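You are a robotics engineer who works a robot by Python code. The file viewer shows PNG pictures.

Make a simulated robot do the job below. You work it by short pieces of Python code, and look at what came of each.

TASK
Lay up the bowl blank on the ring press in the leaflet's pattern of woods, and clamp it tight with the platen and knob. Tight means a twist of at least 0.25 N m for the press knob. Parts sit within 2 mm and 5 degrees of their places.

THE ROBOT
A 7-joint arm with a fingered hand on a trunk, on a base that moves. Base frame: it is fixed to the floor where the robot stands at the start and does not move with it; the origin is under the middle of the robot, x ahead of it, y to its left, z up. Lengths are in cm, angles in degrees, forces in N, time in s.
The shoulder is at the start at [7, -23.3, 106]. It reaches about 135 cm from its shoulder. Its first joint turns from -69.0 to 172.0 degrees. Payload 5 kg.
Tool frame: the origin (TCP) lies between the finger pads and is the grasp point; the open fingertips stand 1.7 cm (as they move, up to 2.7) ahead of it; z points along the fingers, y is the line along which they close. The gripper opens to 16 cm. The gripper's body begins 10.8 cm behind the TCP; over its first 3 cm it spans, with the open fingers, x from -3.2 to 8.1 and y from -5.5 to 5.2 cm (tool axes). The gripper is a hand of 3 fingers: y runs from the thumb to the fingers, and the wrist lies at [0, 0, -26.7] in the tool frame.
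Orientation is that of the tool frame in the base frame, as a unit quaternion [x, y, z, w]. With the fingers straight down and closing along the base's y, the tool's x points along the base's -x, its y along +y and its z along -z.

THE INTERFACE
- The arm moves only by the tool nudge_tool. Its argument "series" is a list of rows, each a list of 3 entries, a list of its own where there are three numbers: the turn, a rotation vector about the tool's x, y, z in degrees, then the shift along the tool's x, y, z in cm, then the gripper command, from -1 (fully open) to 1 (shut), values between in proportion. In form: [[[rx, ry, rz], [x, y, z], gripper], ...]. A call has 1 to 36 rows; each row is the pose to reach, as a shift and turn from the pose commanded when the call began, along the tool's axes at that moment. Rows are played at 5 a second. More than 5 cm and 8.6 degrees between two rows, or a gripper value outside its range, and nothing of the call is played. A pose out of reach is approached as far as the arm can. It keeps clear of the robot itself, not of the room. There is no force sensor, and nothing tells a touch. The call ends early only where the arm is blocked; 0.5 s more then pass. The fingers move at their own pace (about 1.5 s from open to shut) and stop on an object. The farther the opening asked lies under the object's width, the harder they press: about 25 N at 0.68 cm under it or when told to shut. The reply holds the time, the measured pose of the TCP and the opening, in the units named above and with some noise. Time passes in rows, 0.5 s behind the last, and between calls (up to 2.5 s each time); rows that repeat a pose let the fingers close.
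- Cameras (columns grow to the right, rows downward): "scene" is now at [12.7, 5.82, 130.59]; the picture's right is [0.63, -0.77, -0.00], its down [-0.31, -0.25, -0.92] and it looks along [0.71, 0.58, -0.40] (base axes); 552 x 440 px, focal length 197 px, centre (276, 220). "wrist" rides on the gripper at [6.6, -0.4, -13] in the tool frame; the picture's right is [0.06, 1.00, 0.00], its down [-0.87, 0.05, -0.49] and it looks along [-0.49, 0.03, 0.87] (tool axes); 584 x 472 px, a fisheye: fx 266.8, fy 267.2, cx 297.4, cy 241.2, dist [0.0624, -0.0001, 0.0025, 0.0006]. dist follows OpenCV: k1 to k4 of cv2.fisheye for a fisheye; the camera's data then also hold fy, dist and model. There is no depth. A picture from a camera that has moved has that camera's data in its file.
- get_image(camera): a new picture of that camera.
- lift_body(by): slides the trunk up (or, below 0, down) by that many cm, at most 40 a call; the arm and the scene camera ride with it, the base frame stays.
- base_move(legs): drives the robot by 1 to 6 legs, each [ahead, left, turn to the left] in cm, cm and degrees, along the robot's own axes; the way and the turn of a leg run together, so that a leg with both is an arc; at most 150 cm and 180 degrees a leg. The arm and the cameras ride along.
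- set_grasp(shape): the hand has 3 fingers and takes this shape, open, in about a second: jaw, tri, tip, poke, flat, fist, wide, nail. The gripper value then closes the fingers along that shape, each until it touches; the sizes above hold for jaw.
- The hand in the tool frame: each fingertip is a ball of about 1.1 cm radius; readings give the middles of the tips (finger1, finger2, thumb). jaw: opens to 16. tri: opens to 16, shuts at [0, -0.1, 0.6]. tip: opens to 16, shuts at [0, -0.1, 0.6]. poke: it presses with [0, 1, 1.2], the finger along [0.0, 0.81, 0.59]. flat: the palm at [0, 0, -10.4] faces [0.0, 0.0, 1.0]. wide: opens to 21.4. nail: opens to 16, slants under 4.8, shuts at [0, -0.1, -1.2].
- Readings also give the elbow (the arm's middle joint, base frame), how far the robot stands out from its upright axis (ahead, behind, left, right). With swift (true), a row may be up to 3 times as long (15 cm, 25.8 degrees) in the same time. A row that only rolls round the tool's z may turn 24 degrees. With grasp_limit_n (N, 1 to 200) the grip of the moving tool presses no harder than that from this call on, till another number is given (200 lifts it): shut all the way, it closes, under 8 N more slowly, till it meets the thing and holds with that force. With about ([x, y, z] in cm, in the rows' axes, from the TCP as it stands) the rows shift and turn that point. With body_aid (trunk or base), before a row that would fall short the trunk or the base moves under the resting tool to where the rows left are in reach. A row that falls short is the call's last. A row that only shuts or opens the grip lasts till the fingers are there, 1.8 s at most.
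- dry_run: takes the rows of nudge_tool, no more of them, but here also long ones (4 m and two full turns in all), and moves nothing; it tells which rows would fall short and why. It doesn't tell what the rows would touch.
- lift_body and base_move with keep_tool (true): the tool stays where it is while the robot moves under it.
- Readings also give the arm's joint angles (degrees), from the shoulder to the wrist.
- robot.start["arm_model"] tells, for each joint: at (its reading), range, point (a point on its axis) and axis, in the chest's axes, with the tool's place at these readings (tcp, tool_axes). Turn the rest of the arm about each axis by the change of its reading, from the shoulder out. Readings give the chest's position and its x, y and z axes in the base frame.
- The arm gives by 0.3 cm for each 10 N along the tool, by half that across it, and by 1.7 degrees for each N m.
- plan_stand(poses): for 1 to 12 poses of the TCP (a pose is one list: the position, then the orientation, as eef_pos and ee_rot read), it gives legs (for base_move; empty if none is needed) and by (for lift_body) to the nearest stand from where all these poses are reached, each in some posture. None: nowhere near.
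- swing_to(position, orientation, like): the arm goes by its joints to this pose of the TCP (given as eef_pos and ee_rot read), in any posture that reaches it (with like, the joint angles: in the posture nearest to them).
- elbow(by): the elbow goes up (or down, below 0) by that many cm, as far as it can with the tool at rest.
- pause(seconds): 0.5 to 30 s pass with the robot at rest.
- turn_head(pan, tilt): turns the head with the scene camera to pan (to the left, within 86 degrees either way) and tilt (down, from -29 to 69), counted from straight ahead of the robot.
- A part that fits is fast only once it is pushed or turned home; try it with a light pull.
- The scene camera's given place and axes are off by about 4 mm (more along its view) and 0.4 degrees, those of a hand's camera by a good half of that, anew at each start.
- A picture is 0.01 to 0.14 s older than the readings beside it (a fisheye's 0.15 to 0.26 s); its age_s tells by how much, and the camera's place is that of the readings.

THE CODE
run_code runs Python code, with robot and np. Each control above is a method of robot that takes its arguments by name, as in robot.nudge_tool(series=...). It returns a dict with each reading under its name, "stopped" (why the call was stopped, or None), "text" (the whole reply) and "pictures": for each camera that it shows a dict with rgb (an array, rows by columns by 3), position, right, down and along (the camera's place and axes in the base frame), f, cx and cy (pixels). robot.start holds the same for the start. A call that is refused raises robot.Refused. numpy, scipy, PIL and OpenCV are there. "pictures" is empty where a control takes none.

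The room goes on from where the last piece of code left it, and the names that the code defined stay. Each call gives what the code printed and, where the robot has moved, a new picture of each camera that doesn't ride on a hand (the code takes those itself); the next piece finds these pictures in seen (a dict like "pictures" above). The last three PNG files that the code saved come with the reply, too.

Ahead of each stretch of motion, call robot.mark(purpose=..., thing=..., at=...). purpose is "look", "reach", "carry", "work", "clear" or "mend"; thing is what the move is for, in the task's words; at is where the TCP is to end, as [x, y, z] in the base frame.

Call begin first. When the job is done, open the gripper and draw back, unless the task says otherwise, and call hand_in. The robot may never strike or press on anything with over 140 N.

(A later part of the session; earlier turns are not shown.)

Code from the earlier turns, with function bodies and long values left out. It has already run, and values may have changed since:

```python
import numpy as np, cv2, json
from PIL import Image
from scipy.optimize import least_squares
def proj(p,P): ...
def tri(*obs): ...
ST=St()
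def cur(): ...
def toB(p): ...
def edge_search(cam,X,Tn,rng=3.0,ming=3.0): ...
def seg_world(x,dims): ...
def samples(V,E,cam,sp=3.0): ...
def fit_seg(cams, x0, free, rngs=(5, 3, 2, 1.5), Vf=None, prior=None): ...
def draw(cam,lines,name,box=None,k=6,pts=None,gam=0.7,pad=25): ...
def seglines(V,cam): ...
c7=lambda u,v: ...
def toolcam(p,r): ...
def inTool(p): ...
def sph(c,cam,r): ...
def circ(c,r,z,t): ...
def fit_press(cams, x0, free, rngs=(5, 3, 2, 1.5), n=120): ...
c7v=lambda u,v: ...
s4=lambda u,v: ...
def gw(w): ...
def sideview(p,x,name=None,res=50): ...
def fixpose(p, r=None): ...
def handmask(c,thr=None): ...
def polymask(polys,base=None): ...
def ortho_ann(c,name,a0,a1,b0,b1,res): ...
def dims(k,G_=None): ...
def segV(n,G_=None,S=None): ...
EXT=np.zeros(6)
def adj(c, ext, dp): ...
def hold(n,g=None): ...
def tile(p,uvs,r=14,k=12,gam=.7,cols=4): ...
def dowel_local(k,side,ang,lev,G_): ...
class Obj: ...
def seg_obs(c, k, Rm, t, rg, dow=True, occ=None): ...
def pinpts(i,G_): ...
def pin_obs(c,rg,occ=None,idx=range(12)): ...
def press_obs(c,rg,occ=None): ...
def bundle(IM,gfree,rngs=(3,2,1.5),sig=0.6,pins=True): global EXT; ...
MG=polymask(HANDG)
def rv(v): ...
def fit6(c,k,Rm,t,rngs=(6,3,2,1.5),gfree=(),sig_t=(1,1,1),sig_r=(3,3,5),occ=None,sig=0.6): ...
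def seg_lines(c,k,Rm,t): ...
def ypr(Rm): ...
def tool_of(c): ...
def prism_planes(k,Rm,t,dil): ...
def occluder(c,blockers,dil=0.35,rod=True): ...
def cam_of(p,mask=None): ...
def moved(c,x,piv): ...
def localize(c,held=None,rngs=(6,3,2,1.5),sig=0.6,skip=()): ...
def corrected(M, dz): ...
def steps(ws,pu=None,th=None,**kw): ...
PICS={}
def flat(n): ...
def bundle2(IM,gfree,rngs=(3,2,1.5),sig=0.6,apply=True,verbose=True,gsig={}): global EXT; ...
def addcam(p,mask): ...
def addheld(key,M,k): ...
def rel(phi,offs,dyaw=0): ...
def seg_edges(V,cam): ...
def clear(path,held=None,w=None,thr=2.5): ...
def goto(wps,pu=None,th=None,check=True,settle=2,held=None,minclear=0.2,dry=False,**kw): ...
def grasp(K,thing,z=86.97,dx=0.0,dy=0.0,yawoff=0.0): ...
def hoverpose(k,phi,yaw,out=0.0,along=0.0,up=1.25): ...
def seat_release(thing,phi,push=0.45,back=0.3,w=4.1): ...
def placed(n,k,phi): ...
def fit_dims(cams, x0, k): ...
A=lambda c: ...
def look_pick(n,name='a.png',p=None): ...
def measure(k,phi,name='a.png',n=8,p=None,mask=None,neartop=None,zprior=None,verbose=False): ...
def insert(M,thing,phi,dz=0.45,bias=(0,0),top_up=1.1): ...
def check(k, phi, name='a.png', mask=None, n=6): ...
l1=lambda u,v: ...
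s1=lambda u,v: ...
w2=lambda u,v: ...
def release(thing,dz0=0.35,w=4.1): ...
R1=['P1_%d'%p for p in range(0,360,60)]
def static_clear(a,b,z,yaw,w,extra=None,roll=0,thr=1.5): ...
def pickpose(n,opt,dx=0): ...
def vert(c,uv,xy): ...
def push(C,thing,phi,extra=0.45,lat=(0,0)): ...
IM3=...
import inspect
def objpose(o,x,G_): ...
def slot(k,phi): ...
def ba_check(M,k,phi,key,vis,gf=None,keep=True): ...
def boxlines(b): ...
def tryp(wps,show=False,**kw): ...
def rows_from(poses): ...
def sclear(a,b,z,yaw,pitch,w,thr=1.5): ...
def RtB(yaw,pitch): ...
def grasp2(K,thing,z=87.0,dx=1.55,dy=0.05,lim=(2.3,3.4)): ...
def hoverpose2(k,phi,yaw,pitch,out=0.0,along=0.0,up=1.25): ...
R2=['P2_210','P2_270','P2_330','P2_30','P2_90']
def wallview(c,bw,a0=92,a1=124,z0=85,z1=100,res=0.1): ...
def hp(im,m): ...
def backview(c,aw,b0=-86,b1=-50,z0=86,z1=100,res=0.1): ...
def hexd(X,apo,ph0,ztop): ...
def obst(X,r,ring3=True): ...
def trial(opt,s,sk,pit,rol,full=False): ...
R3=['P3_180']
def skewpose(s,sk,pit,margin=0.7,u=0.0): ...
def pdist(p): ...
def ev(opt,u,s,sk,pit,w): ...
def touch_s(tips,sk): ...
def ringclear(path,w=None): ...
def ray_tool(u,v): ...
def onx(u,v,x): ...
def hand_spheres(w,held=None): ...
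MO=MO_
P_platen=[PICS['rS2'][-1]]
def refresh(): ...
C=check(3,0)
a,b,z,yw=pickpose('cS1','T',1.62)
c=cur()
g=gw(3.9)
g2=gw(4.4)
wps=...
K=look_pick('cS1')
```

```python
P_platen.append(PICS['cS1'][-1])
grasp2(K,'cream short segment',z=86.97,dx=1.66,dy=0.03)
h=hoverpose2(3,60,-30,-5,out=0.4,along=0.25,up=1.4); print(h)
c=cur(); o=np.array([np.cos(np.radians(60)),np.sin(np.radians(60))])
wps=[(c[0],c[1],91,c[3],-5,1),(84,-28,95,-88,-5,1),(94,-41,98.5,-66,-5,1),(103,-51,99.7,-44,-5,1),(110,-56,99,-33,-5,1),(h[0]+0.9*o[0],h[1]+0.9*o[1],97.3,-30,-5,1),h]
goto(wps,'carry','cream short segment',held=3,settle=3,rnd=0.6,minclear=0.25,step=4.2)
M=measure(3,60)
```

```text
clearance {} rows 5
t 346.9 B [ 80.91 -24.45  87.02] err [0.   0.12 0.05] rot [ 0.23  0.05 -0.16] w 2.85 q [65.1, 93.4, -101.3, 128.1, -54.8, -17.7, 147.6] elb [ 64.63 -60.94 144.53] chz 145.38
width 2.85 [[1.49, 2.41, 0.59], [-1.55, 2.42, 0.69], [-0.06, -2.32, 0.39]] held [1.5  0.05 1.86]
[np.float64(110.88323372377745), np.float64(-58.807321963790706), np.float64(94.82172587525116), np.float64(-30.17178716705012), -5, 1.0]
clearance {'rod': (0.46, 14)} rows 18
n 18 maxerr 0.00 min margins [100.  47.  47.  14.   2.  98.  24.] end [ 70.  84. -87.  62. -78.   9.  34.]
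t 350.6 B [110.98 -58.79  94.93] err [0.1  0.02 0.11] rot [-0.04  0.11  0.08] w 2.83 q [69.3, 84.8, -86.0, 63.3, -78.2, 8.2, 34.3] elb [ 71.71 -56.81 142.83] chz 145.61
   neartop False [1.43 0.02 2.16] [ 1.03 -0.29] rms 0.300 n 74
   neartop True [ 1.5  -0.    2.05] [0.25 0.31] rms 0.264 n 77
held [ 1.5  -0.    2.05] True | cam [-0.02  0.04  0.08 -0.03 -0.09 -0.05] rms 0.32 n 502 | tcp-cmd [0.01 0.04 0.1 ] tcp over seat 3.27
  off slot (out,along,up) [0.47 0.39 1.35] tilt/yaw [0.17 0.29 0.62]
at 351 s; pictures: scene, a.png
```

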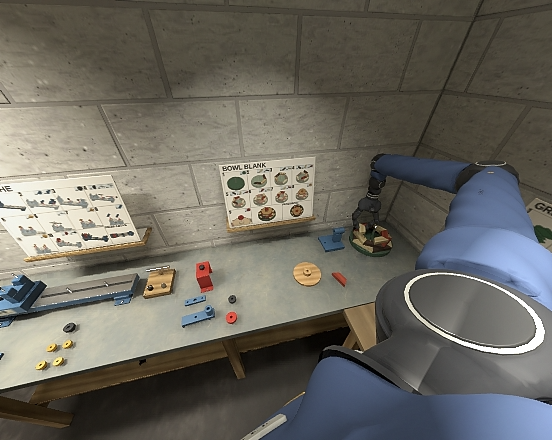

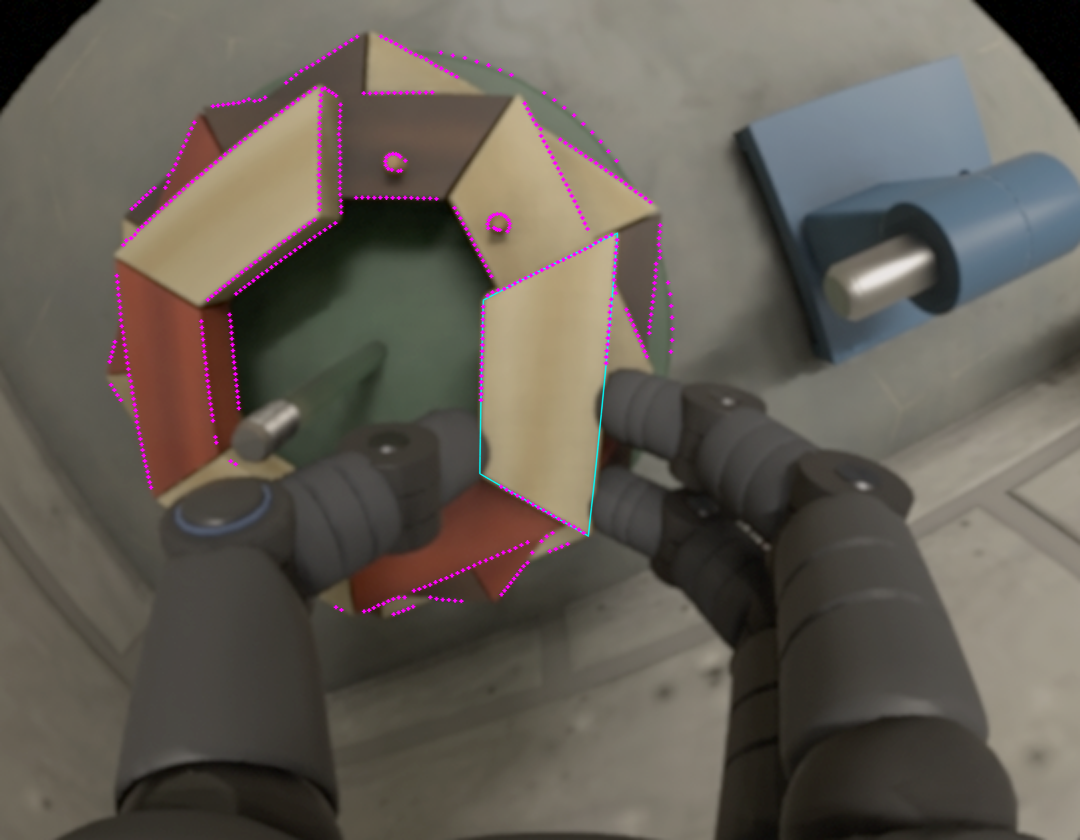

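```python
o=ba_check(M,3,60,'h60',R3+R2+R1)
d=(M['o']-o)[:2]/2; print(d)
assert np.abs(d).max()<0.06
insert(M,'cream short segment',60,bias=(0.02+d[0],0.03+d[1]),top_up=1.2,dz=0.42)
C=check(3,60)
```

```text
rms 0.266 {'zt': '85.04±0.17', 'h1': '1.70±0.01', 'h3': '1.71±0.01', 'w1': '3.02±0.00', 'w3': '3.22±0.01', 'L1': '11.45±0.02', 'L3': '8.46±0.02', 'pa': '106.62±0.02', 'pb': '-63.55±0.02', 'pz': '87.75±0.17', 'pR': '11.50±0.02', 'pr': '9.04±0.02', 'pth': '14.84±0.09', 'ph': '0.89±0.02', 'ds1': '2.12±0.00', 'du1': '-0.60±0.00', 'dh': '0.84±0.01', 'dr': '0.27±0.00', 'ap1': '8.51±0.02', 'seat': '0.27±0.01', 'L2': '10.09±0.02', 'w2': '3.23±0.00', 'h2': '1.75±0.01', 'ds2': '1.74±0.00', 'du2': '-0.70±0.00', 'ap2': '7.22±0.02', 'gap': '0.07±0.01'}
ext [-0.07 -0.02  0.1  -0.05  0.   -0.07] [0.02 0.02 0.17 0.03 0.05 0.08]
dp [-0.02  0.05  0.05  0.03 -0.05 -0.11]
BA off slot [0.47 0.39 1.3 ] [0.4  0.53 0.42] held [ 1.5  -0.01  2.12] rms 0.23
P3_180 [0.03 0.03 0.09 0.51 0.14 1.02]
P3_240 [-0.02  0.1  -0.01 -0.34  0.05 -0.57]
P3_300 [-0.05  0.02 -0.03 -0.01 -0.09 -0.28]
P3_0 [-0.03  0.09 -0.03 -0.18 -0.01  0.15]
P2_210 [-0.03 -0.02  0.01  0.05  0.26 -0.24]
P2_270 [-0.01 -0.04  0.02  0.01  0.07  0.33]
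P2_330 [-0.04 -0.02 -0.01 -0.04  0.11  0.17]
P2_30 [ 0.03  0.04  0.01  0.12  0.08 -0.22]
P2_90 [ 0.04 -0.02  0.04  0.21 -0.3   0.18]
P2_150 [ 0.01  0.05 -0.04  0.4   0.05 -0.67]
P1_0 [-0.01 -0.01  0.01  0.18 -0.42 -0.14]
P1_60 [ 0.01 -0.01  0.01 -0.11  0.26  0.09]
P1_120 [ 0.01 -0.    0.02 -0.08 -0.15  0.08]
P1_180 [-0.01 -0.03 -0.03 -0.16  0.18  0.07]
P1_240 [ 0.01  0.   -0.02  0.25  0.02 -0.3 ]
P1_300 [-0.02 -0.02 -0.01 -0.02  0.15 -0.06]
[-0. -0.]
t 352.5 B [111.02 -59.38  93.97] err [0.06 0.02 0.08] rot [-0.07  0.13  0.02] w 2.79 q [68.4, 84.4, -86.2, 61.9, -77.2, 8.9, 34.0] elb [ 72.12 -56.33 142.34] chz 145.61
cam [ 0.03 -0.04 -0.05 -0.11  0.05 -0.03] rms 0.33 | tcp-cmd [-0.02  0.01  0.06] | rigid [-0.03  0.03  0.42] | refit [-0.04  0.01  0.35] [-0.08  0.54  0.28] rms 0.15
at 353 s; pictures: scene, a.png
```

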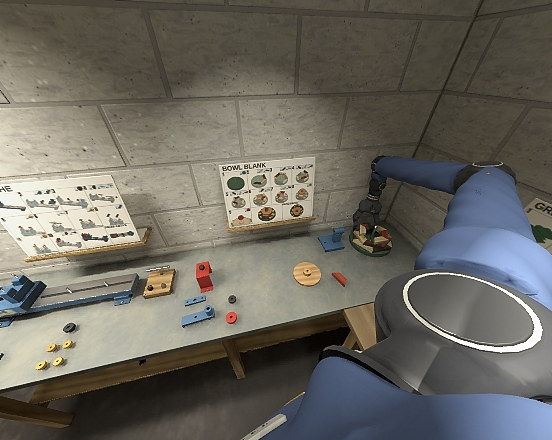

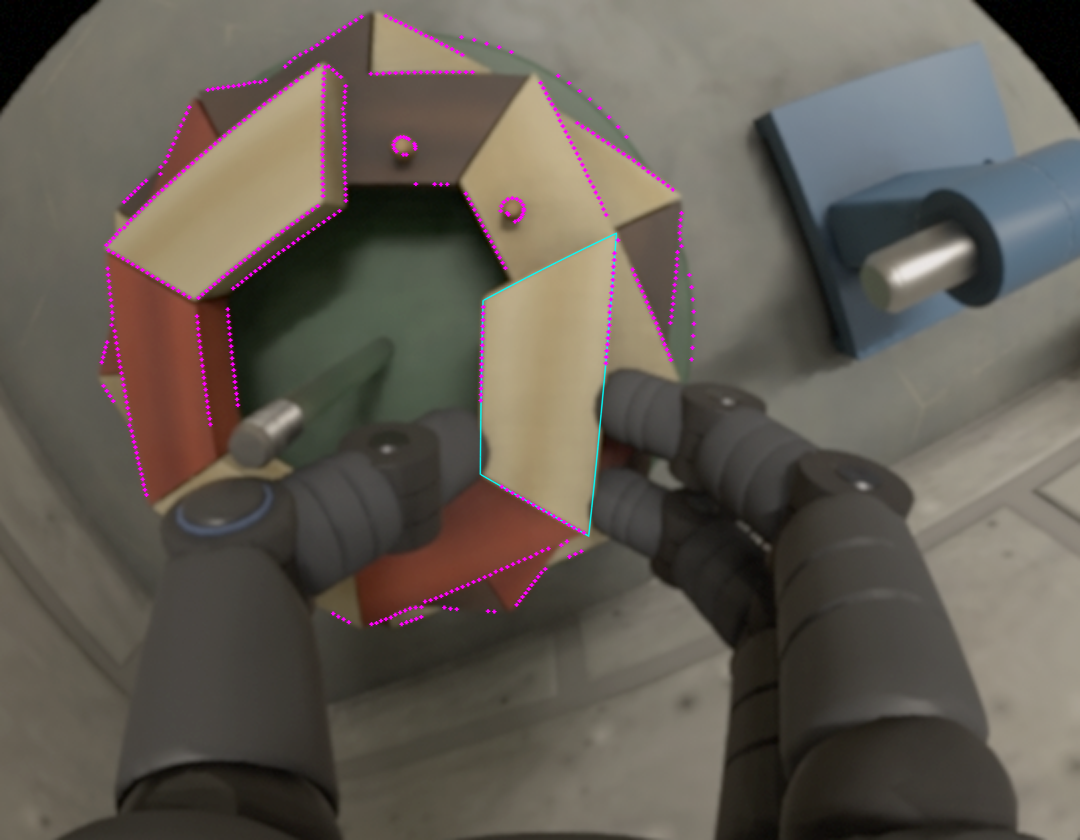

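```python
push(C,'cream short segment',60,extra=0.33,lat=(0.02,0.0))
C=check(3,60)
draw(C['c'],[],'b.png',box=(60,10,370,330),k=3,gam=0.7);
```

```text
t 353.8 B [110.99 -59.46  93.47] err [ 0.02 -0.09  0.33] rot [ 0.22 -0.08  0.12] w 2.8 q [67.9, 84.1, -86.3, 61.3, -76.6, 9.3, 33.7] elb [ 72.   -56.17 142.38] chz 145.59
cam [ 0.04 -0.    0.03 -0.18  0.02 -0.13] rms 0.31 | tcp-cmd [0.05 0.01 0.36] | rigid [ 0.02 -0.03 -0.03] | refit [ 0.01 -0.05 -0.08] [-0.17  0.19  0.16] rms 0.09
at 354 s; pictures: scene, a.png, b.png
```

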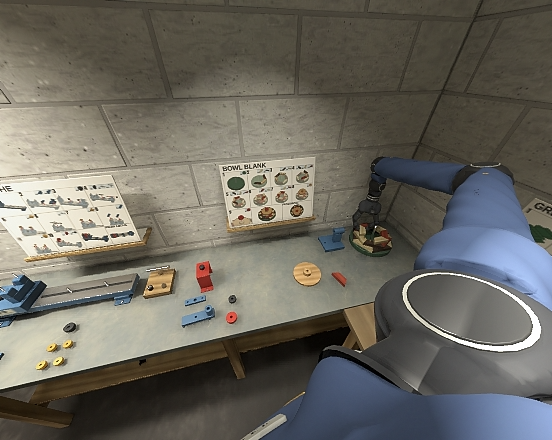

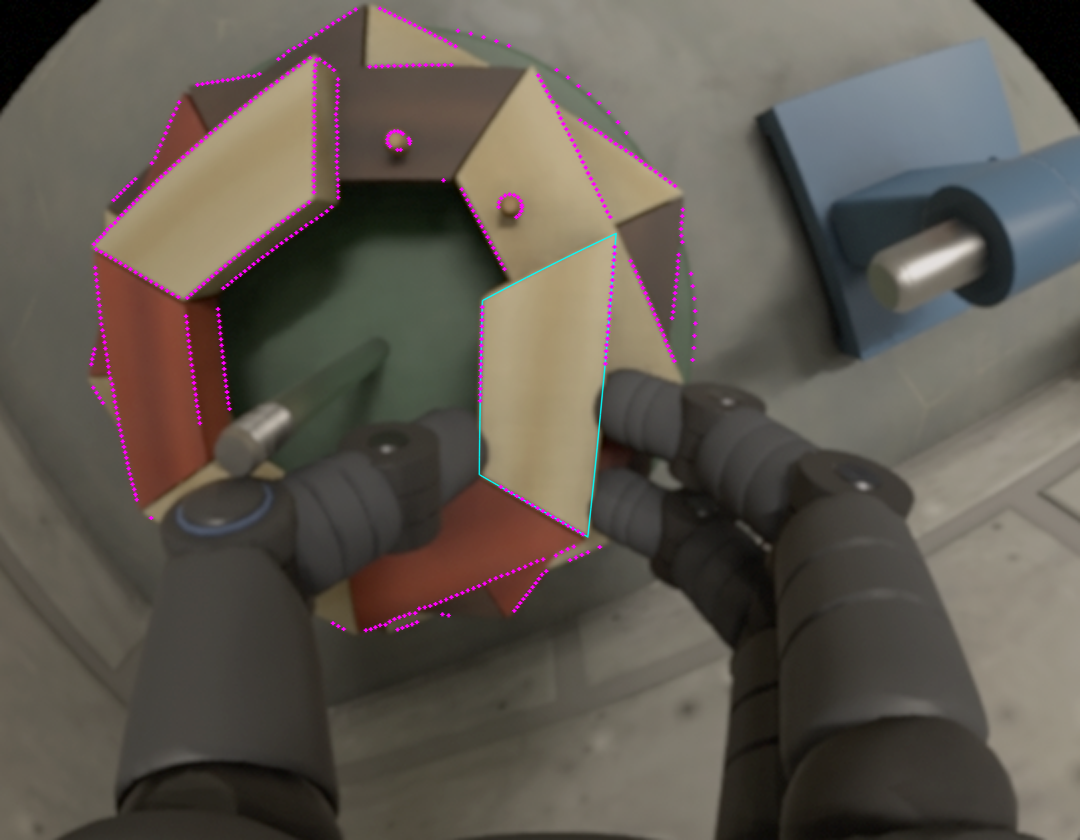

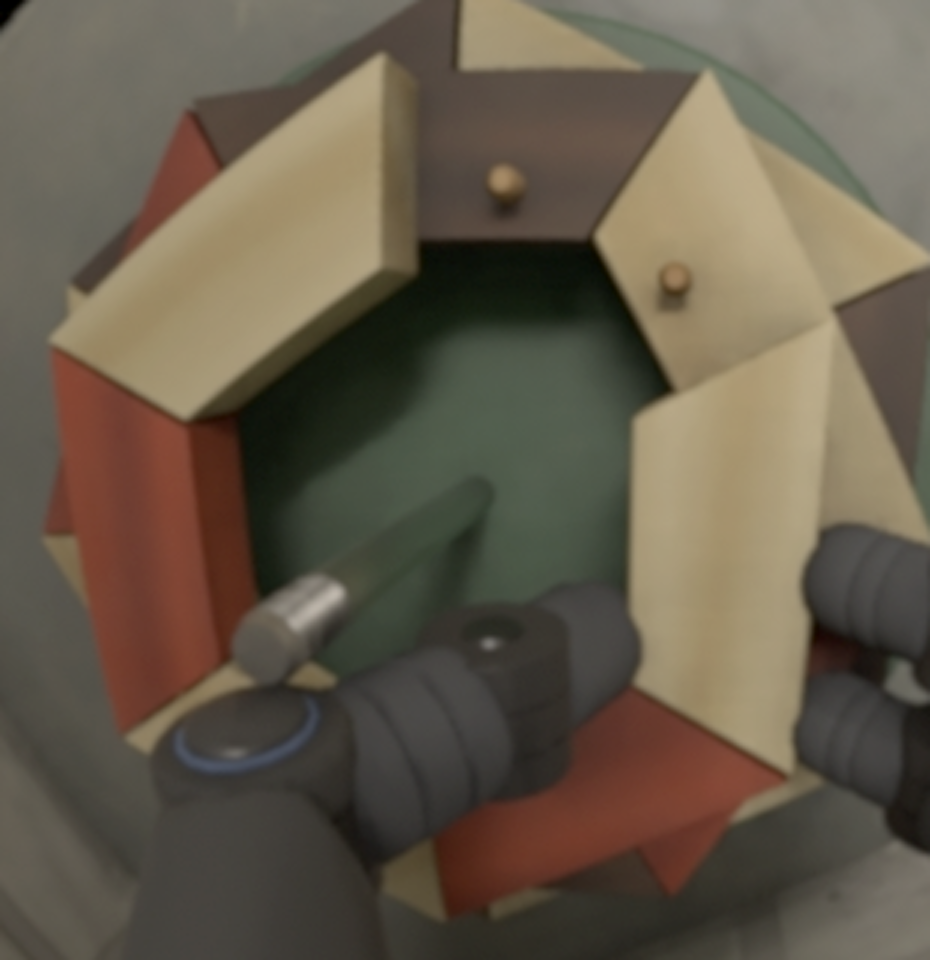

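```python
placed('cS1',3,60); R3.append('P3_60')
IM3.append((addcam(C['p'],MG),['press']+R3+R2+R1))
a,b,z,yw=pickpose('rS1','T',1.62); print(a,b,yw)
release('cream short segment',dz0=0.35,w=3.9)
c=cur(); g=gw(3.9); g2=gw(4.4)
wps=[(c[0]+.05,c[1]+.1,96.2,c[3],-5,g),(c[0]+1.0*o[0],c[1]+1.2*o[1],98,c[3],-5,g),(105,-53,98.7,-22,-4,g),(96,-45,96.5,0,-5,g2),(a+1,b-1,93,yw-1,-5,g2),(a,b,90.5,yw,-5,g2)]
goto(wps,'reach','red short segment',settle=3,rnd=0.6,minclear=0.15,step=4.2)
K=look_pick('rS1')
```

```text
88.47401274933627 -34.53461299635279 19.93345208446236
t 355.3 B [110.97 -59.44  93.49] err [ 0.   -0.07  0.  ] rot [-0.04 -0.03  0.01] w 3.88 q [67.9, 84.2, -86.2, 61.7, -76.8, 9.0, 34.0] elb [ 72.07 -56.76 142.44] chz 145.59
clearance {'bluetip': (1.92, 3), 'rod': (0.36, 0)} rows 14
n 14 maxerr 0.00 min margins [ 98.  51.  58.  28.   3. 107. 135.] end [ 61.  93. -89. 116. -69.  -8.  26.]
t 358.4 B [ 88.51 -34.38  90.58] err [0.03 0.16 0.08] rot [-0.12 -0.05 -0.2 ] w 4.21 q [63.0, 93.8, -89.8, 116.4, -69.6, -8.2, 26.8] elb [ 64.55 -60.47 145.23] chz 145.14
rS1 at [ 86.95 -34.94  85.01] [  0.     0.03 110.09] rms 0.20 n 95 tcp-cmd [-0.16  0.02  0.11] in tool [0.92 0.08 5.71]
at 358 s; pictures: scene, a.png
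```

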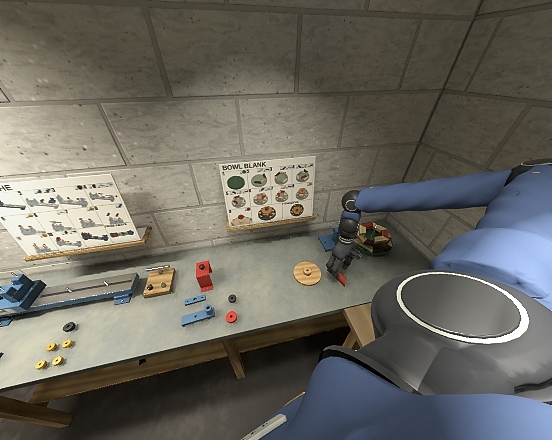

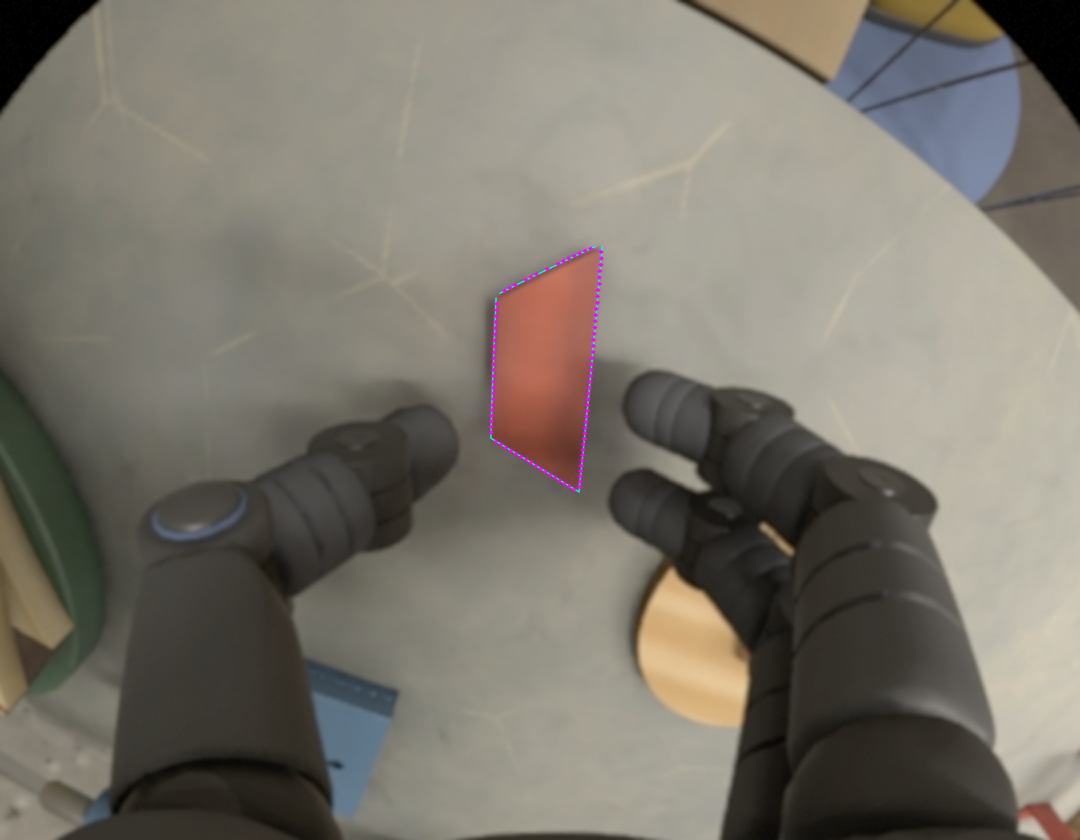

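```python
grasp2(K,'red short segment',z=86.97,dx=1.62,dy=0.03)
h=hoverpose2(3,120,30,-5,out=0.75,along=0.0,up=1.45); h[0]+=0.08; h[1]-=0.03; print(h)
c=cur(); o=np.array([np.cos(np.radians(120)),np.sin(np.radians(120))])
wps=[(c[0],c[1],91,c[3],-5,1),(92,-40,95.5,22,-5,1),(100,-50,96.8,28,-5,1),(h[0]+1.0*o[0],h[1]+1.0*o[1],96.6,30,-5,1),h]
goto(wps,'carry','red short segment',held=3,settle=3,rnd=0.6,minclear=0.25,step=4.0)
M=measure(3,120)
```

```text
clearance {} rows 5
t 360.6 B [ 88.55 -34.48  87.1 ] err [-0.09 -0.05  0.13] rot [-0.12 -0.05 -0.28] w 2.74 q [60.6, 91.9, -91.3, 114.2, -65.9, -9.5, 25.8] elb [ 65.61 -60.03 144.14] chz 145.14
width 2.74 [[1.43, 2.5, 0.59], [-1.54, 2.53, 0.62], [-0.03, -2.41, 0.39]] held [1.46 0.05 1.85]
[np.float64(104.80626798097883), np.float64(-56.99924511281424), np.float64(94.82601251371393), np.float64(29.838990822473832), -5, 1.0]
clearance {'rod': (0.92, 9)} rows 13
n 13 maxerr 0.00 min margins [107.  51.  57.  29.   6. 106. 146.] end [ 59.  91. -78.  79. -76.   2. -16.]
t 363.3 B [104.76 -57.06  95.02] err [-0.04 -0.06  0.19] rot [ 0.13 -0.08 -0.31] w 2.74 q [60.0, 91.6, -78.8, 79.8, -76.1, 2.4, -15.5] elb [ 66.4  -59.73 144.84] chz 145.23
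   neartop False [1.39 0.08 2.09] [-0.31 -0.03] rms 0.298 n 72
   neartop True [1.44 0.07 2.01] [-1.3   0.14] rms 0.318 n 78
held [1.39 0.08 2.09] False | cam [ 0.17 -0.06 -0.02  0.22  0.05 -0.15] rms 0.31 n 511 | tcp-cmd [-0.07 -0.2   0.13] tcp over seat 3.35
  off slot (out,along,up) [0.71 0.03 1.39] tilt/yaw [-0.38 -0.25  0.59]
at 363 s; pictures: scene, a.png
```

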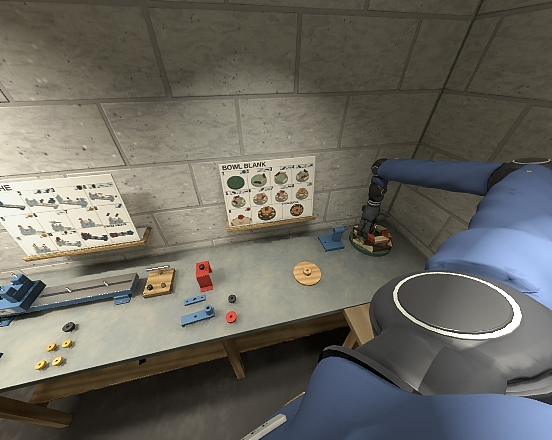

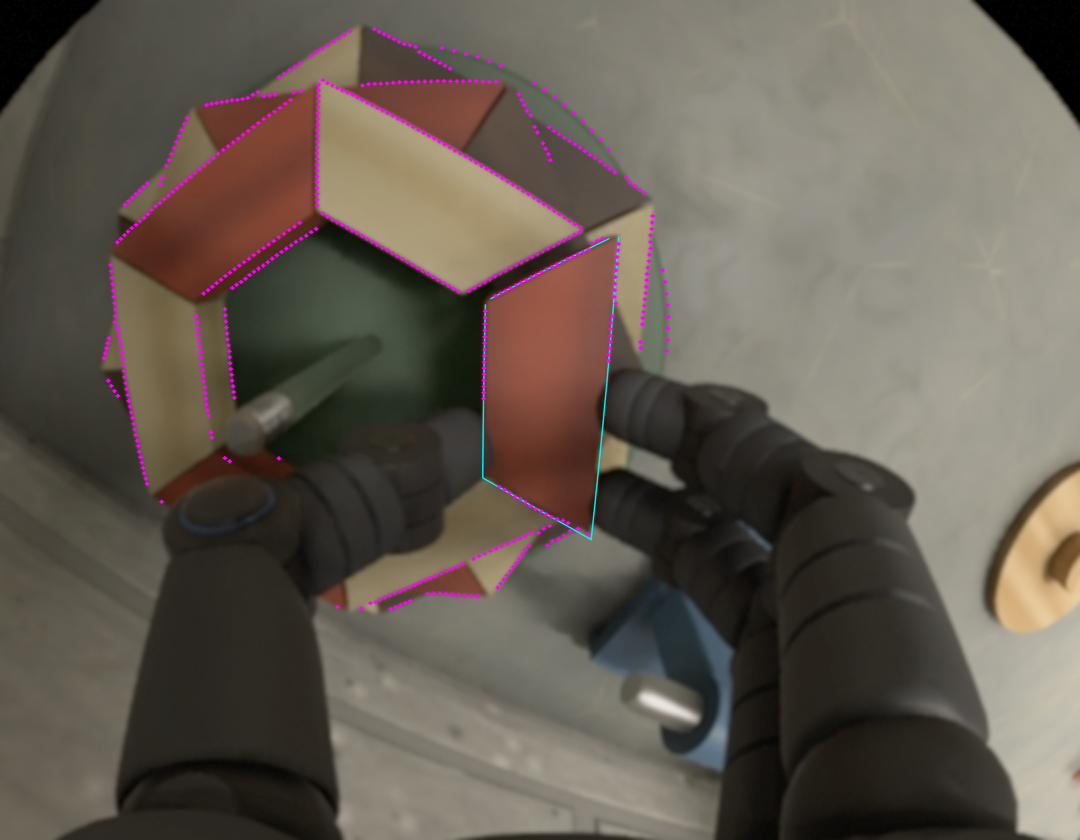

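```python
o=ba_check(M,3,120,'h120',R3+R2+R1)
d=(M['o']-o)[:2]/2; print(d)
assert np.abs(d).max()<0.06
insert(M,'red short segment',120,bias=(0.04+d[0],0.01+d[1]),top_up=1.25,dz=0.42)
C=check(3,120)
```

```text
rms 0.267 {'zt': '85.04±0.17', 'h1': '1.70±0.01', 'h3': '1.72±0.01', 'w1': '3.02±0.00', 'w3': '3.22±0.01', 'L1': '11.46±0.02', 'L3': '8.47±0.01', 'pa': '106.61±0.02', 'pb': '-63.55±0.02', 'pz': '87.76±0.17', 'pR': '11.51±0.02', 'pr': '9.04±0.02', 'pth': '14.85±0.09', 'ph': '0.90±0.02', 'ds1': '2.12±0.00', 'du1': '-0.60±0.00', 'dh': '0.84±0.01', 'dr': '0.27±0.00', 'ap1': '8.52±0.02', 'seat': '0.27±0.01', 'L2': '10.09±0.01', 'w2': '3.23±0.00', 'h2': '1.75±0.01', 'ds2': '1.74±0.00', 'du2': '-0.70±0.00', 'ap2': '7.22±0.02', 'gap': '0.08±0.01'}
ext [-0.07 -0.02  0.1  -0.07  0.01 -0.08] [0.02 0.02 0.17 0.03 0.04 0.08]
dp [ 0.11  0.   -0.05  0.03 -0.08 -0.02]
BA off slot [0.77 0.02 1.29] [-0.46  0.06  0.56] held [1.38 0.07 2.12] rms 0.25
P3_180 [0.04 0.03 0.04 0.44 0.16 0.92]
P3_240 [-0.06  0.1  -0.02 -0.22  0.24 -0.5 ]
P3_300 [-0.08  0.03  0.02 -0.06 -0.27 -0.33]
P3_0 [-0.03  0.09 -0.02 -0.17 -0.04  0.12]
P3_60 [ 0.03 -0.03  0.01  0.    0.01  0.26]
P2_210 [-0.02 -0.01  0.   -0.01  0.24 -0.19]
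P2_270 [ 0.   -0.04  0.01  0.04  0.08  0.35]
P2_330 [-0.03 -0.02 -0.02 -0.03  0.12  0.19]
P2_30 [ 0.03  0.04  0.    0.11  0.1  -0.2 ]
P2_90 [ 0.04 -0.03  0.03  0.09 -0.32  0.11]
P2_150 [-0.02  0.04 -0.03  0.31  0.15 -1.02]
P1_0 [-0.01 -0.01  0.01  0.2  -0.41 -0.13]
P1_60 [ 0.01 -0.01  0.01 -0.11  0.26  0.09]
P1_120 [ 0.01  0.    0.03  0.02 -0.14  0.2 ]
P1_180 [-0.   -0.02 -0.02 -0.15  0.17  0.07]
P1_240 [ 0.01  0.   -0.01  0.21 -0.04 -0.29]
P1_300 [-0.01 -0.02 -0.01 -0.02  0.16 -0.05]
[-0.03  0.  ]
t 365.2 B [105.14 -57.57  94.25] err [-0.04  0.04  0.39] rot [ 0.03  0.26 -0.23] w 2.76 q [59.4, 90.7, -78.9, 77.8, -75.8, 2.7, -16.0] elb [ 67.   -59.42 144.3 ] chz 145.24
cam [ 0.08 -0.01  0.05  0.27 -0.2  -0.25] rms 0.31 | tcp-cmd [-0.02 -0.09  0.36] | rigid [ 0.08 -0.09  0.63] | refit [0.07 0.08 0.72] [ 0.51  0.   -0.19] rms 0.22
at 365 s; pictures: scene, a.png
```

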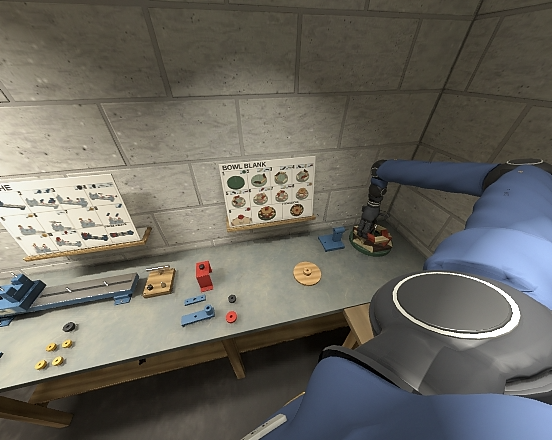

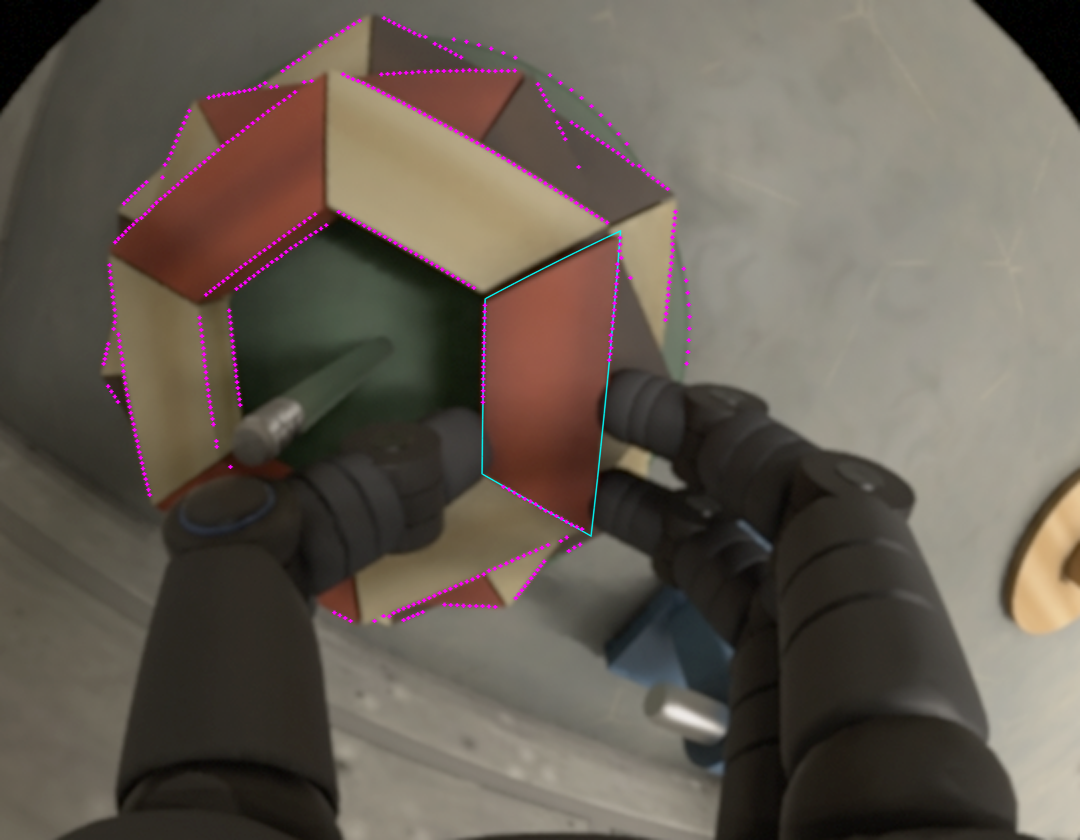

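```python
c=C['c']; Rs,ts=slot(3,120)
for nt in (False,True):
    c['neartop']=nt; Rm,t,i1=fit6(c,3,C['R'],C['t'],rngs=(2,1.5),sig_t=(.5,.5,.15),sig_r=(1,0.7,3))
    print(nt,Rs.T@(t-ts),ypr(Rs.T@Rm),i1['rms'],C['Rt'].T@(t-C['Pt']))
c['neartop']=True
A_=draw(c,seg_lines(c,3,Rs,ts+[0,0,0.72]),None,box=(220,95,340,290),k=5,gam=0.7)
B_=draw(c,[],None,box=(220,95,340,290),k=5,gam=0.7)
Image.fromarray(np.hstack([A_,B_])).save('a.png')
print([robot.pause.__name__] and ST.last['fingertips'])
```

```text
False [ 0.13 -0.1   0.42] [ 0.83 -0.41 -0.19] 0.36687772451592265 [1.36 0.12 2.29]
True [0.07 0.04 0.63] [ 2.15 -0.04 -0.23] 0.23782213800386232 [1.52 0.06 2.09]
[[1.46, 2.41, 0.61], [-1.54, 2.53, 0.62], [-0.03, -2.41, 0.39]]
at 365 s; pictures: a.png
```

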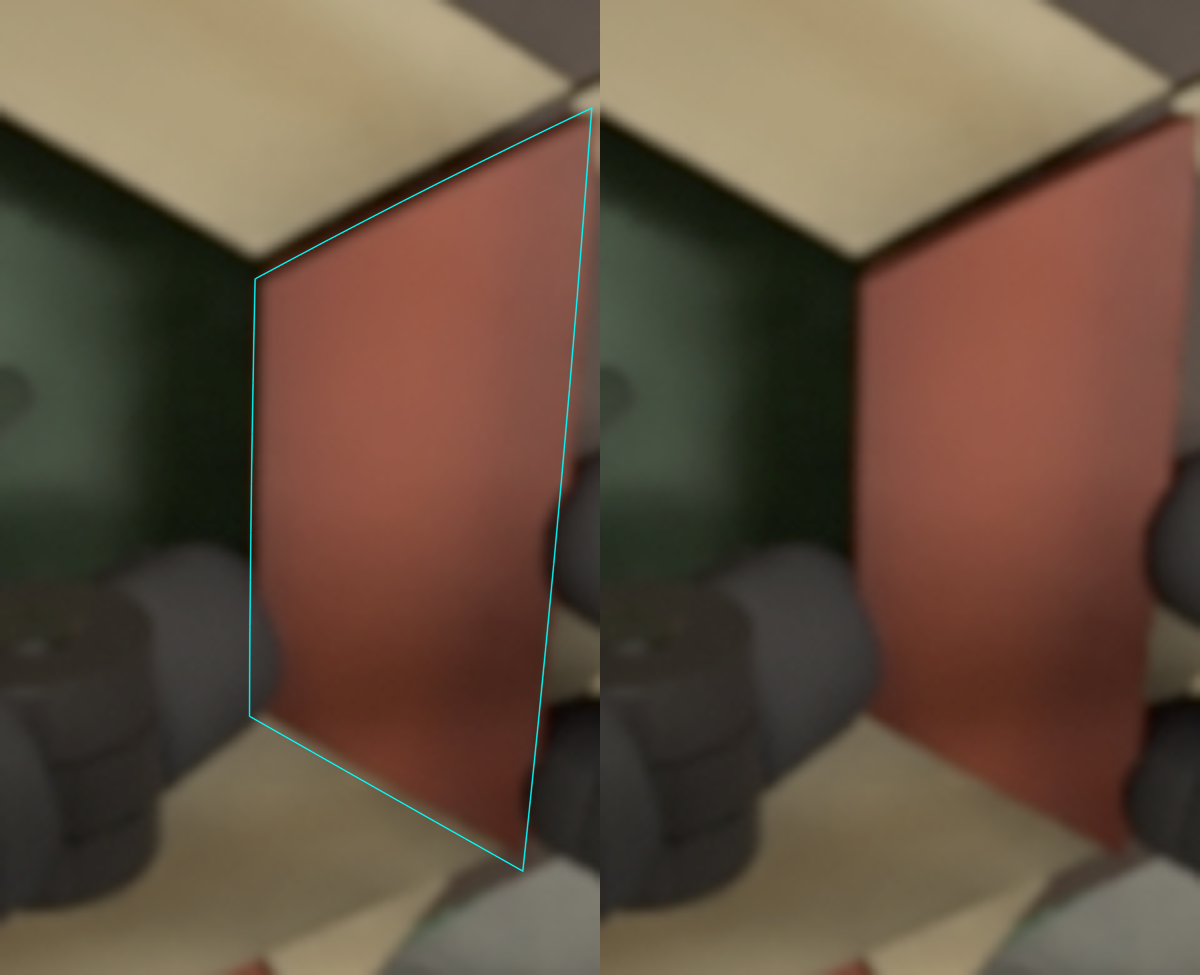

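```python
steps(rel(120,[(-0.06,0,0.05),(-0.12,0,0.03),(-0.13,0,0),(-0.13,0,0),(-0.13,0,0),(-0.13,0,0)]),'work','red short segment')
C=check(3,120)
```

```text
t 366.5 B [105.18 -57.77  93.93] err [-0.07 -0.05  0.07] rot [ 0.11 -0.09 -0.13] w 2.79 q [59.3, 90.8, -79.0, 77.9, -75.3, 2.8, -16.1] elb [ 66.83 -59.59 144.31] chz 145.23
cam [ 0.1  -0.02  0.04  0.23 -0.06 -0.37] rms 0.34 | tcp-cmd [-0.06 -0.11  0.14] | rigid [-0.05 -0.05  0.41] | refit [-0.07  0.04  0.37] [-0.13 -0.1  -0.14] rms 0.16
at 367 s; pictures: scene, a.png
```

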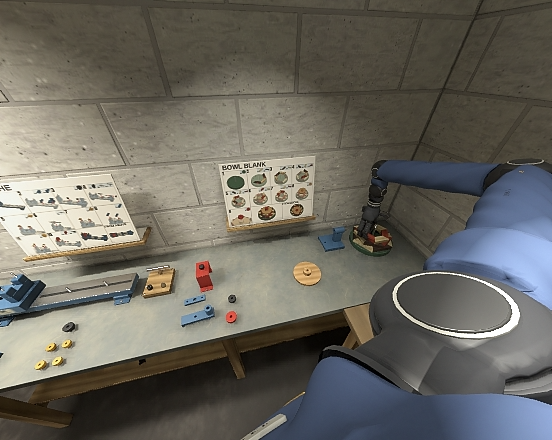

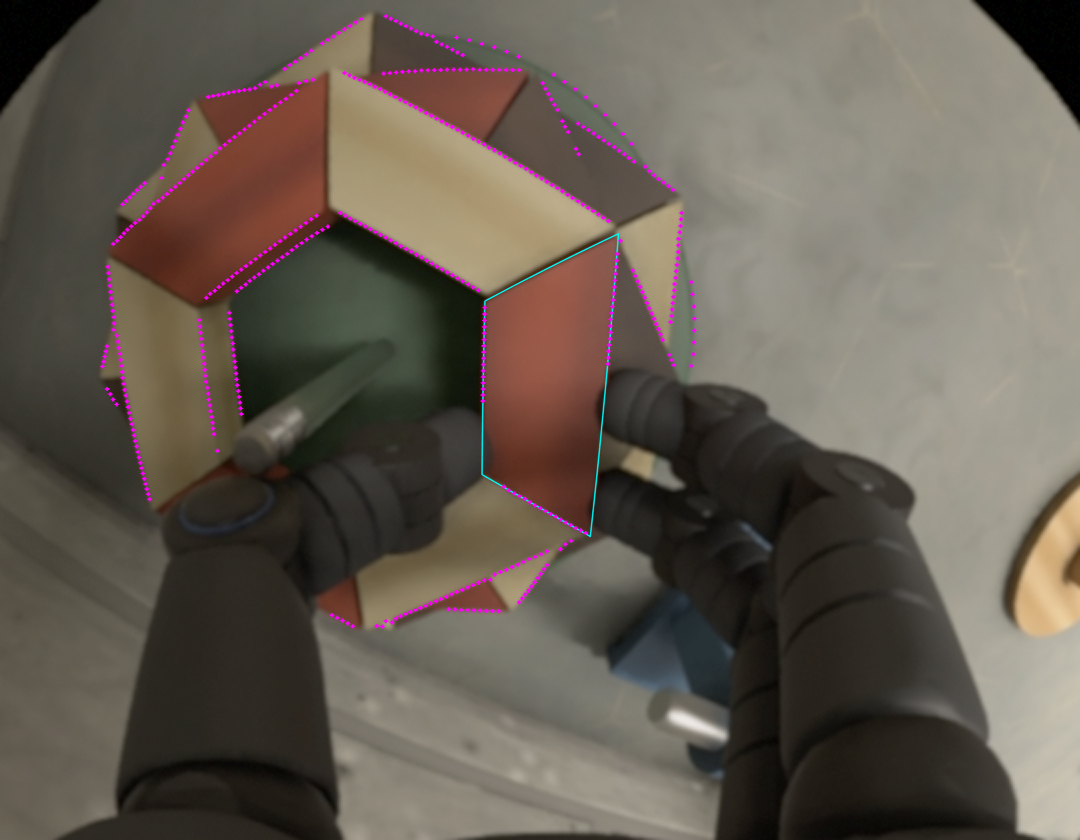

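```python
push(C,'red short segment',120,extra=0.35,lat=(0.02,0.0))
C=check(3,120)
draw(C['c'],[],'b.png',box=(60,10,370,330),k=3,gam=0.7);
```

```text
t 367.8 B [105.19 -57.71  93.37] err [-0.04  0.    0.27] rot [ 0.11 -0.09 -0.13] w 2.71 q [58.8, 90.5, -79.2, 77.4, -74.7, 3.0, -16.3] elb [ 67.31 -59.46 144.01] chz 145.17
cam [-0.12  0.    0.02  0.07 -0.22 -0.13] rms 0.36 | tcp-cmd [-0.06 -0.14  0.35] | rigid [-0.06 -0.04 -0.15] | refit [-0.13 -0.12 -0.07] [-0.34  0.05 -0.17] rms 0.13
at 368 s; pictures: scene, a.png, b.png
```

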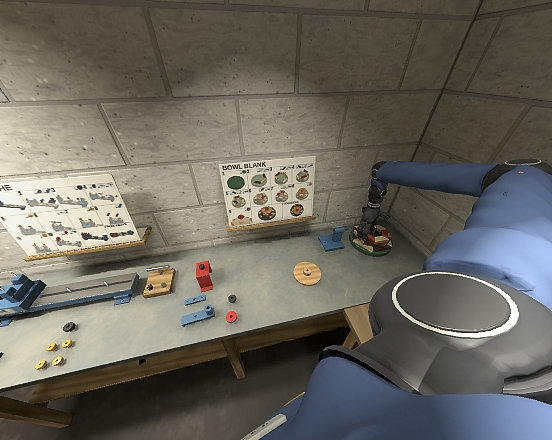

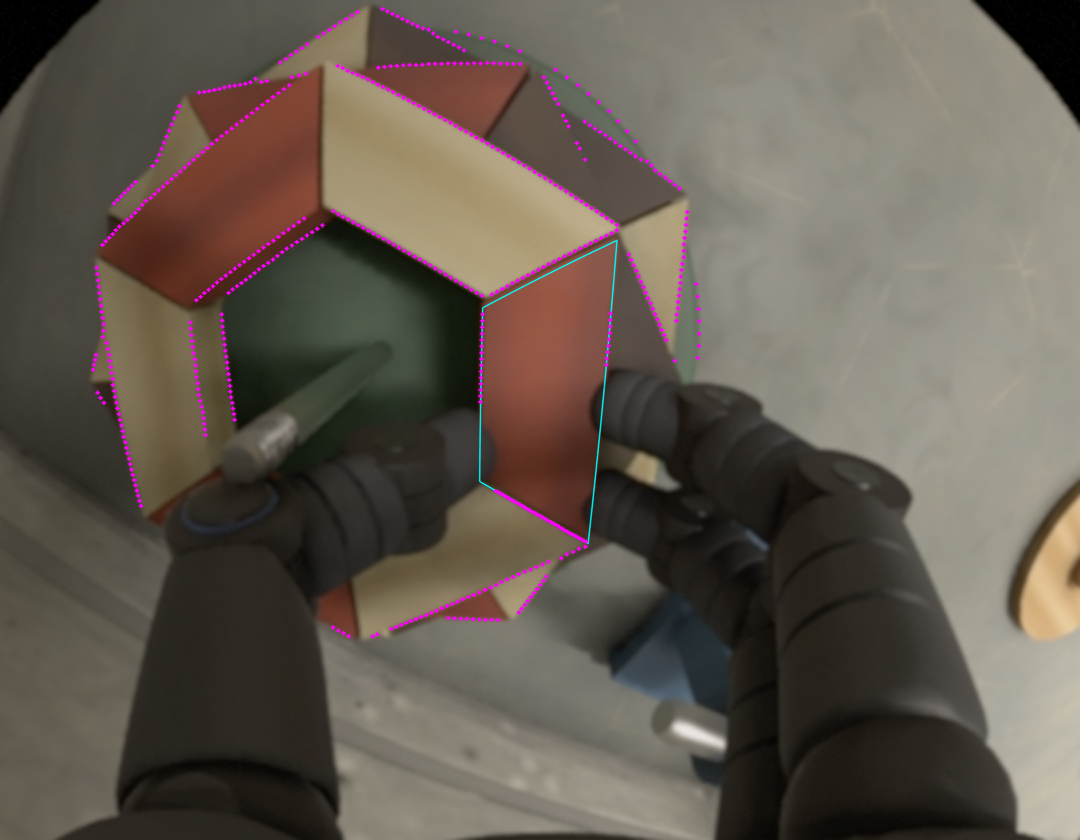

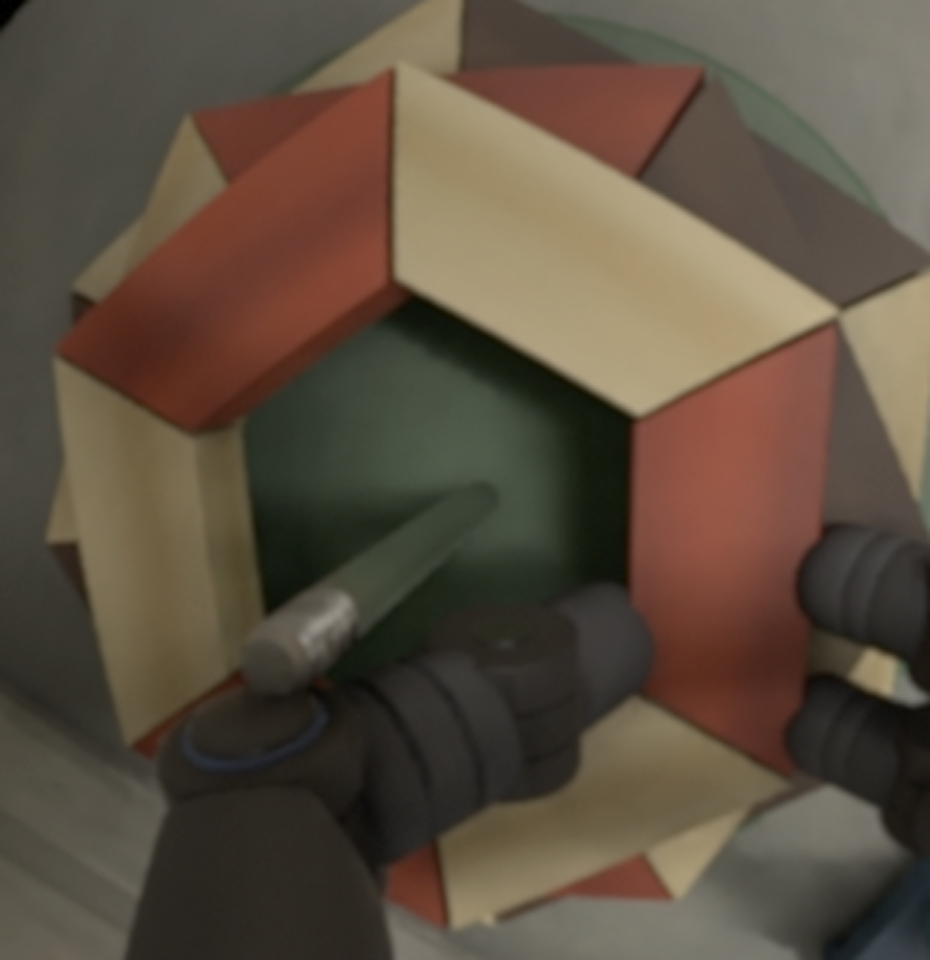

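```python
placed('rS1',3,120); R3.append('P3_120')
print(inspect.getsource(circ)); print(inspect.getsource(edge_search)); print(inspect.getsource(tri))
cp=[]
for p_ in P_platen:
    c=toB(p_); c['mask']=np.zeros_like(MO); cp.append(adj(c,EXT,np.zeros(6)))
# hole centre in the two pictures
print(tri([cp[0],cp[1]],[np.array([30+171/2,294/2]),np.array([30+906/2,312/2])]))
A_=draw(cp[0],[],None,box=(55,35,235,245),k=4,gam=1); B_=draw(cp[1],[],None,box=(365,45,545,255),k=4,gam=1)
Image.fromarray(np.hstack([A_,B_])).save('a.png')
```

```text
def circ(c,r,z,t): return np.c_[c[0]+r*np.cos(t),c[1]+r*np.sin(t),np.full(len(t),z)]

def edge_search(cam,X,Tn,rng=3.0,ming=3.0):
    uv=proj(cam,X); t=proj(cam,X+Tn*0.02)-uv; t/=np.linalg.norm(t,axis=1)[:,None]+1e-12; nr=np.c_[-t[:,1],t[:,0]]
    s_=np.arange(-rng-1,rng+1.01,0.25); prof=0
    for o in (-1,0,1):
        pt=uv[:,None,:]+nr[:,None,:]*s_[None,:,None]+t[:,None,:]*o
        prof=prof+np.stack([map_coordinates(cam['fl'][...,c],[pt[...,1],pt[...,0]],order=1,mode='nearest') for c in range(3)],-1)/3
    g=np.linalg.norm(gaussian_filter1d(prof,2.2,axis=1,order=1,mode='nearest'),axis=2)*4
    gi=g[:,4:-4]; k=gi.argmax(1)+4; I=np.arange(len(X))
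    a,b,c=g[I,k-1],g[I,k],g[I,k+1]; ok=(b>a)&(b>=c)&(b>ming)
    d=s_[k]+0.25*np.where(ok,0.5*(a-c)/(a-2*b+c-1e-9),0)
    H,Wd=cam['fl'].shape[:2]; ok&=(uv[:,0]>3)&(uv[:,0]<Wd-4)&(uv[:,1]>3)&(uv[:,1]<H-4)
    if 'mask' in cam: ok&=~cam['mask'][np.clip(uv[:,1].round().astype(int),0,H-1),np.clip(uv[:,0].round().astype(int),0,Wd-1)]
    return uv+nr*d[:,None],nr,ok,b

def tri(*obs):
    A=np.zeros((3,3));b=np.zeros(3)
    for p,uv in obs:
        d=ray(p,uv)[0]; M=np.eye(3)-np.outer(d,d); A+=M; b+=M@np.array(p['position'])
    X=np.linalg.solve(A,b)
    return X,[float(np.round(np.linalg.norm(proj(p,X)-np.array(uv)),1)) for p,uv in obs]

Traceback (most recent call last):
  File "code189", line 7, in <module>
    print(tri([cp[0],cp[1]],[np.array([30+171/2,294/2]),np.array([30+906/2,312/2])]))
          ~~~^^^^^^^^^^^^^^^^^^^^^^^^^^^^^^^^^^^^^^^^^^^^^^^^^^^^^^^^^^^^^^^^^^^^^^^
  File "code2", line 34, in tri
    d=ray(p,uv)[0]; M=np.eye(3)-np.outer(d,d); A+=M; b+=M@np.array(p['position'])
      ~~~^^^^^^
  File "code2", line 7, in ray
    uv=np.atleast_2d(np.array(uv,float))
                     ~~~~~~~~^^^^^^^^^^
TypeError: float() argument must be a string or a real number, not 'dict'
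at 368 s; pictures: none, as the robot has not moved
```

```python
X,e=tri((cp[0],[30+171/2,294/2]),(cp[1],[30+906/2,312/2])); print(X,e)
for c in cp: print(tool_of(c)[0])
def fitcirc(cs,specs,x0,rngs=(4,2,1.5),names=None,prior=None):
    # specs: list of (cam index, fn(x)->(ca,cb,r,z), angles)
    x=np.array(x0,float)
    for rg in rngs:
        obs=[]
        for i,fn,t in specs:
            a_,b_,r_,z_=fn(x); Xc=circ((a_,b_),r_,z_,t); m,nr,ok,g_=edge_search(cs[i],Xc,np.c_[-np.sin(t),np.cos(t),0*t],rg)
            obs.append((i,fn,t[ok],m[ok],nr[ok],np.minimum(1,g_[ok]/8)))
        def f(y):
            r=np.concatenate([((proj(cs[i],circ(fn(y)[:2],*fn(y)[2:],t))-m)*nr).sum(1)*w for i,fn,t,m,nr,w in obs]); s_=0.3*rg
            r=np.sign(r)*np.sqrt(np.log1p((r/s_)**2))*s_
            return np.r_[r,prior(y)] if prior else r
        rr=least_squares(f,x); x=rr.x
    return x,np.sqrt(np.mean(rr.fun**2)),obs
D=np.radians; ar=lambda a0,a1,n=30:D(np.linspace(a0,a1,n))
# x: a,b,R,zd,r,zh,rhole,zb, da,db (camera 2 offset)
sp=[]
for i,(far,near) in enumerate((((20,290),(-25,60)),((-70,215),(130,215)))):
    o_=lambda y,i=i:(y[0]+i*y[8],y[1]+i*y[9])
    sp+=[(i,lambda y,o_=o_:(*o_(y),y[2],y[3]),ar(*far,70)),(i,lambda y,o_=o_:(*o_(y),y[2],y[7]),ar(*near,20)),
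         (i,lambda y,o_=o_:(*o_(y),y[4],y[5]),ar(0,355,40)),(i,lambda y,o_=o_:(*o_(y),y[4],y[3]),ar(*((-60,60) if i==0 else (130,240)),15)),(i,lambda y,o_=o_:(*o_(y),y[6],y[5]),ar(0,345,24))]
x,rms,obs=fitcirc(cp,sp,[X[0],X[1],6.6,86,2.0,X[2],0.45,85.1,0,0],rngs=(6,3,2,1.5),prior=lambda y:[y[8]/0.05,y[9]/0.15,(y[7]-85.1)/0.1])
print(x,rms); PL=x
tiles=[]
for i,bx in enumerate(((55,35,235,245),(365,45,545,255))):
    L=[circ(fn(x)[:2],*fn(x)[2:],t) for j,fn,t in sp if j==i]
    tiles.append(draw(cp[i],L,None,box=bx,k=4,gam=1))
Image.fromarray(np.hstack(tiles)).save('a.png')
```

```text
[ 93.32 -20.2   88.09] [0.5, 0.5]
[105.09 -25.03  90.37]
[ 81.01 -24.41  90.48]
[ 93.3  -20.18   6.8   86.07   1.97  88.07   0.51  85.12   0.    -0.05] 0.3022504618717843
at 368 s; pictures: a.png
```

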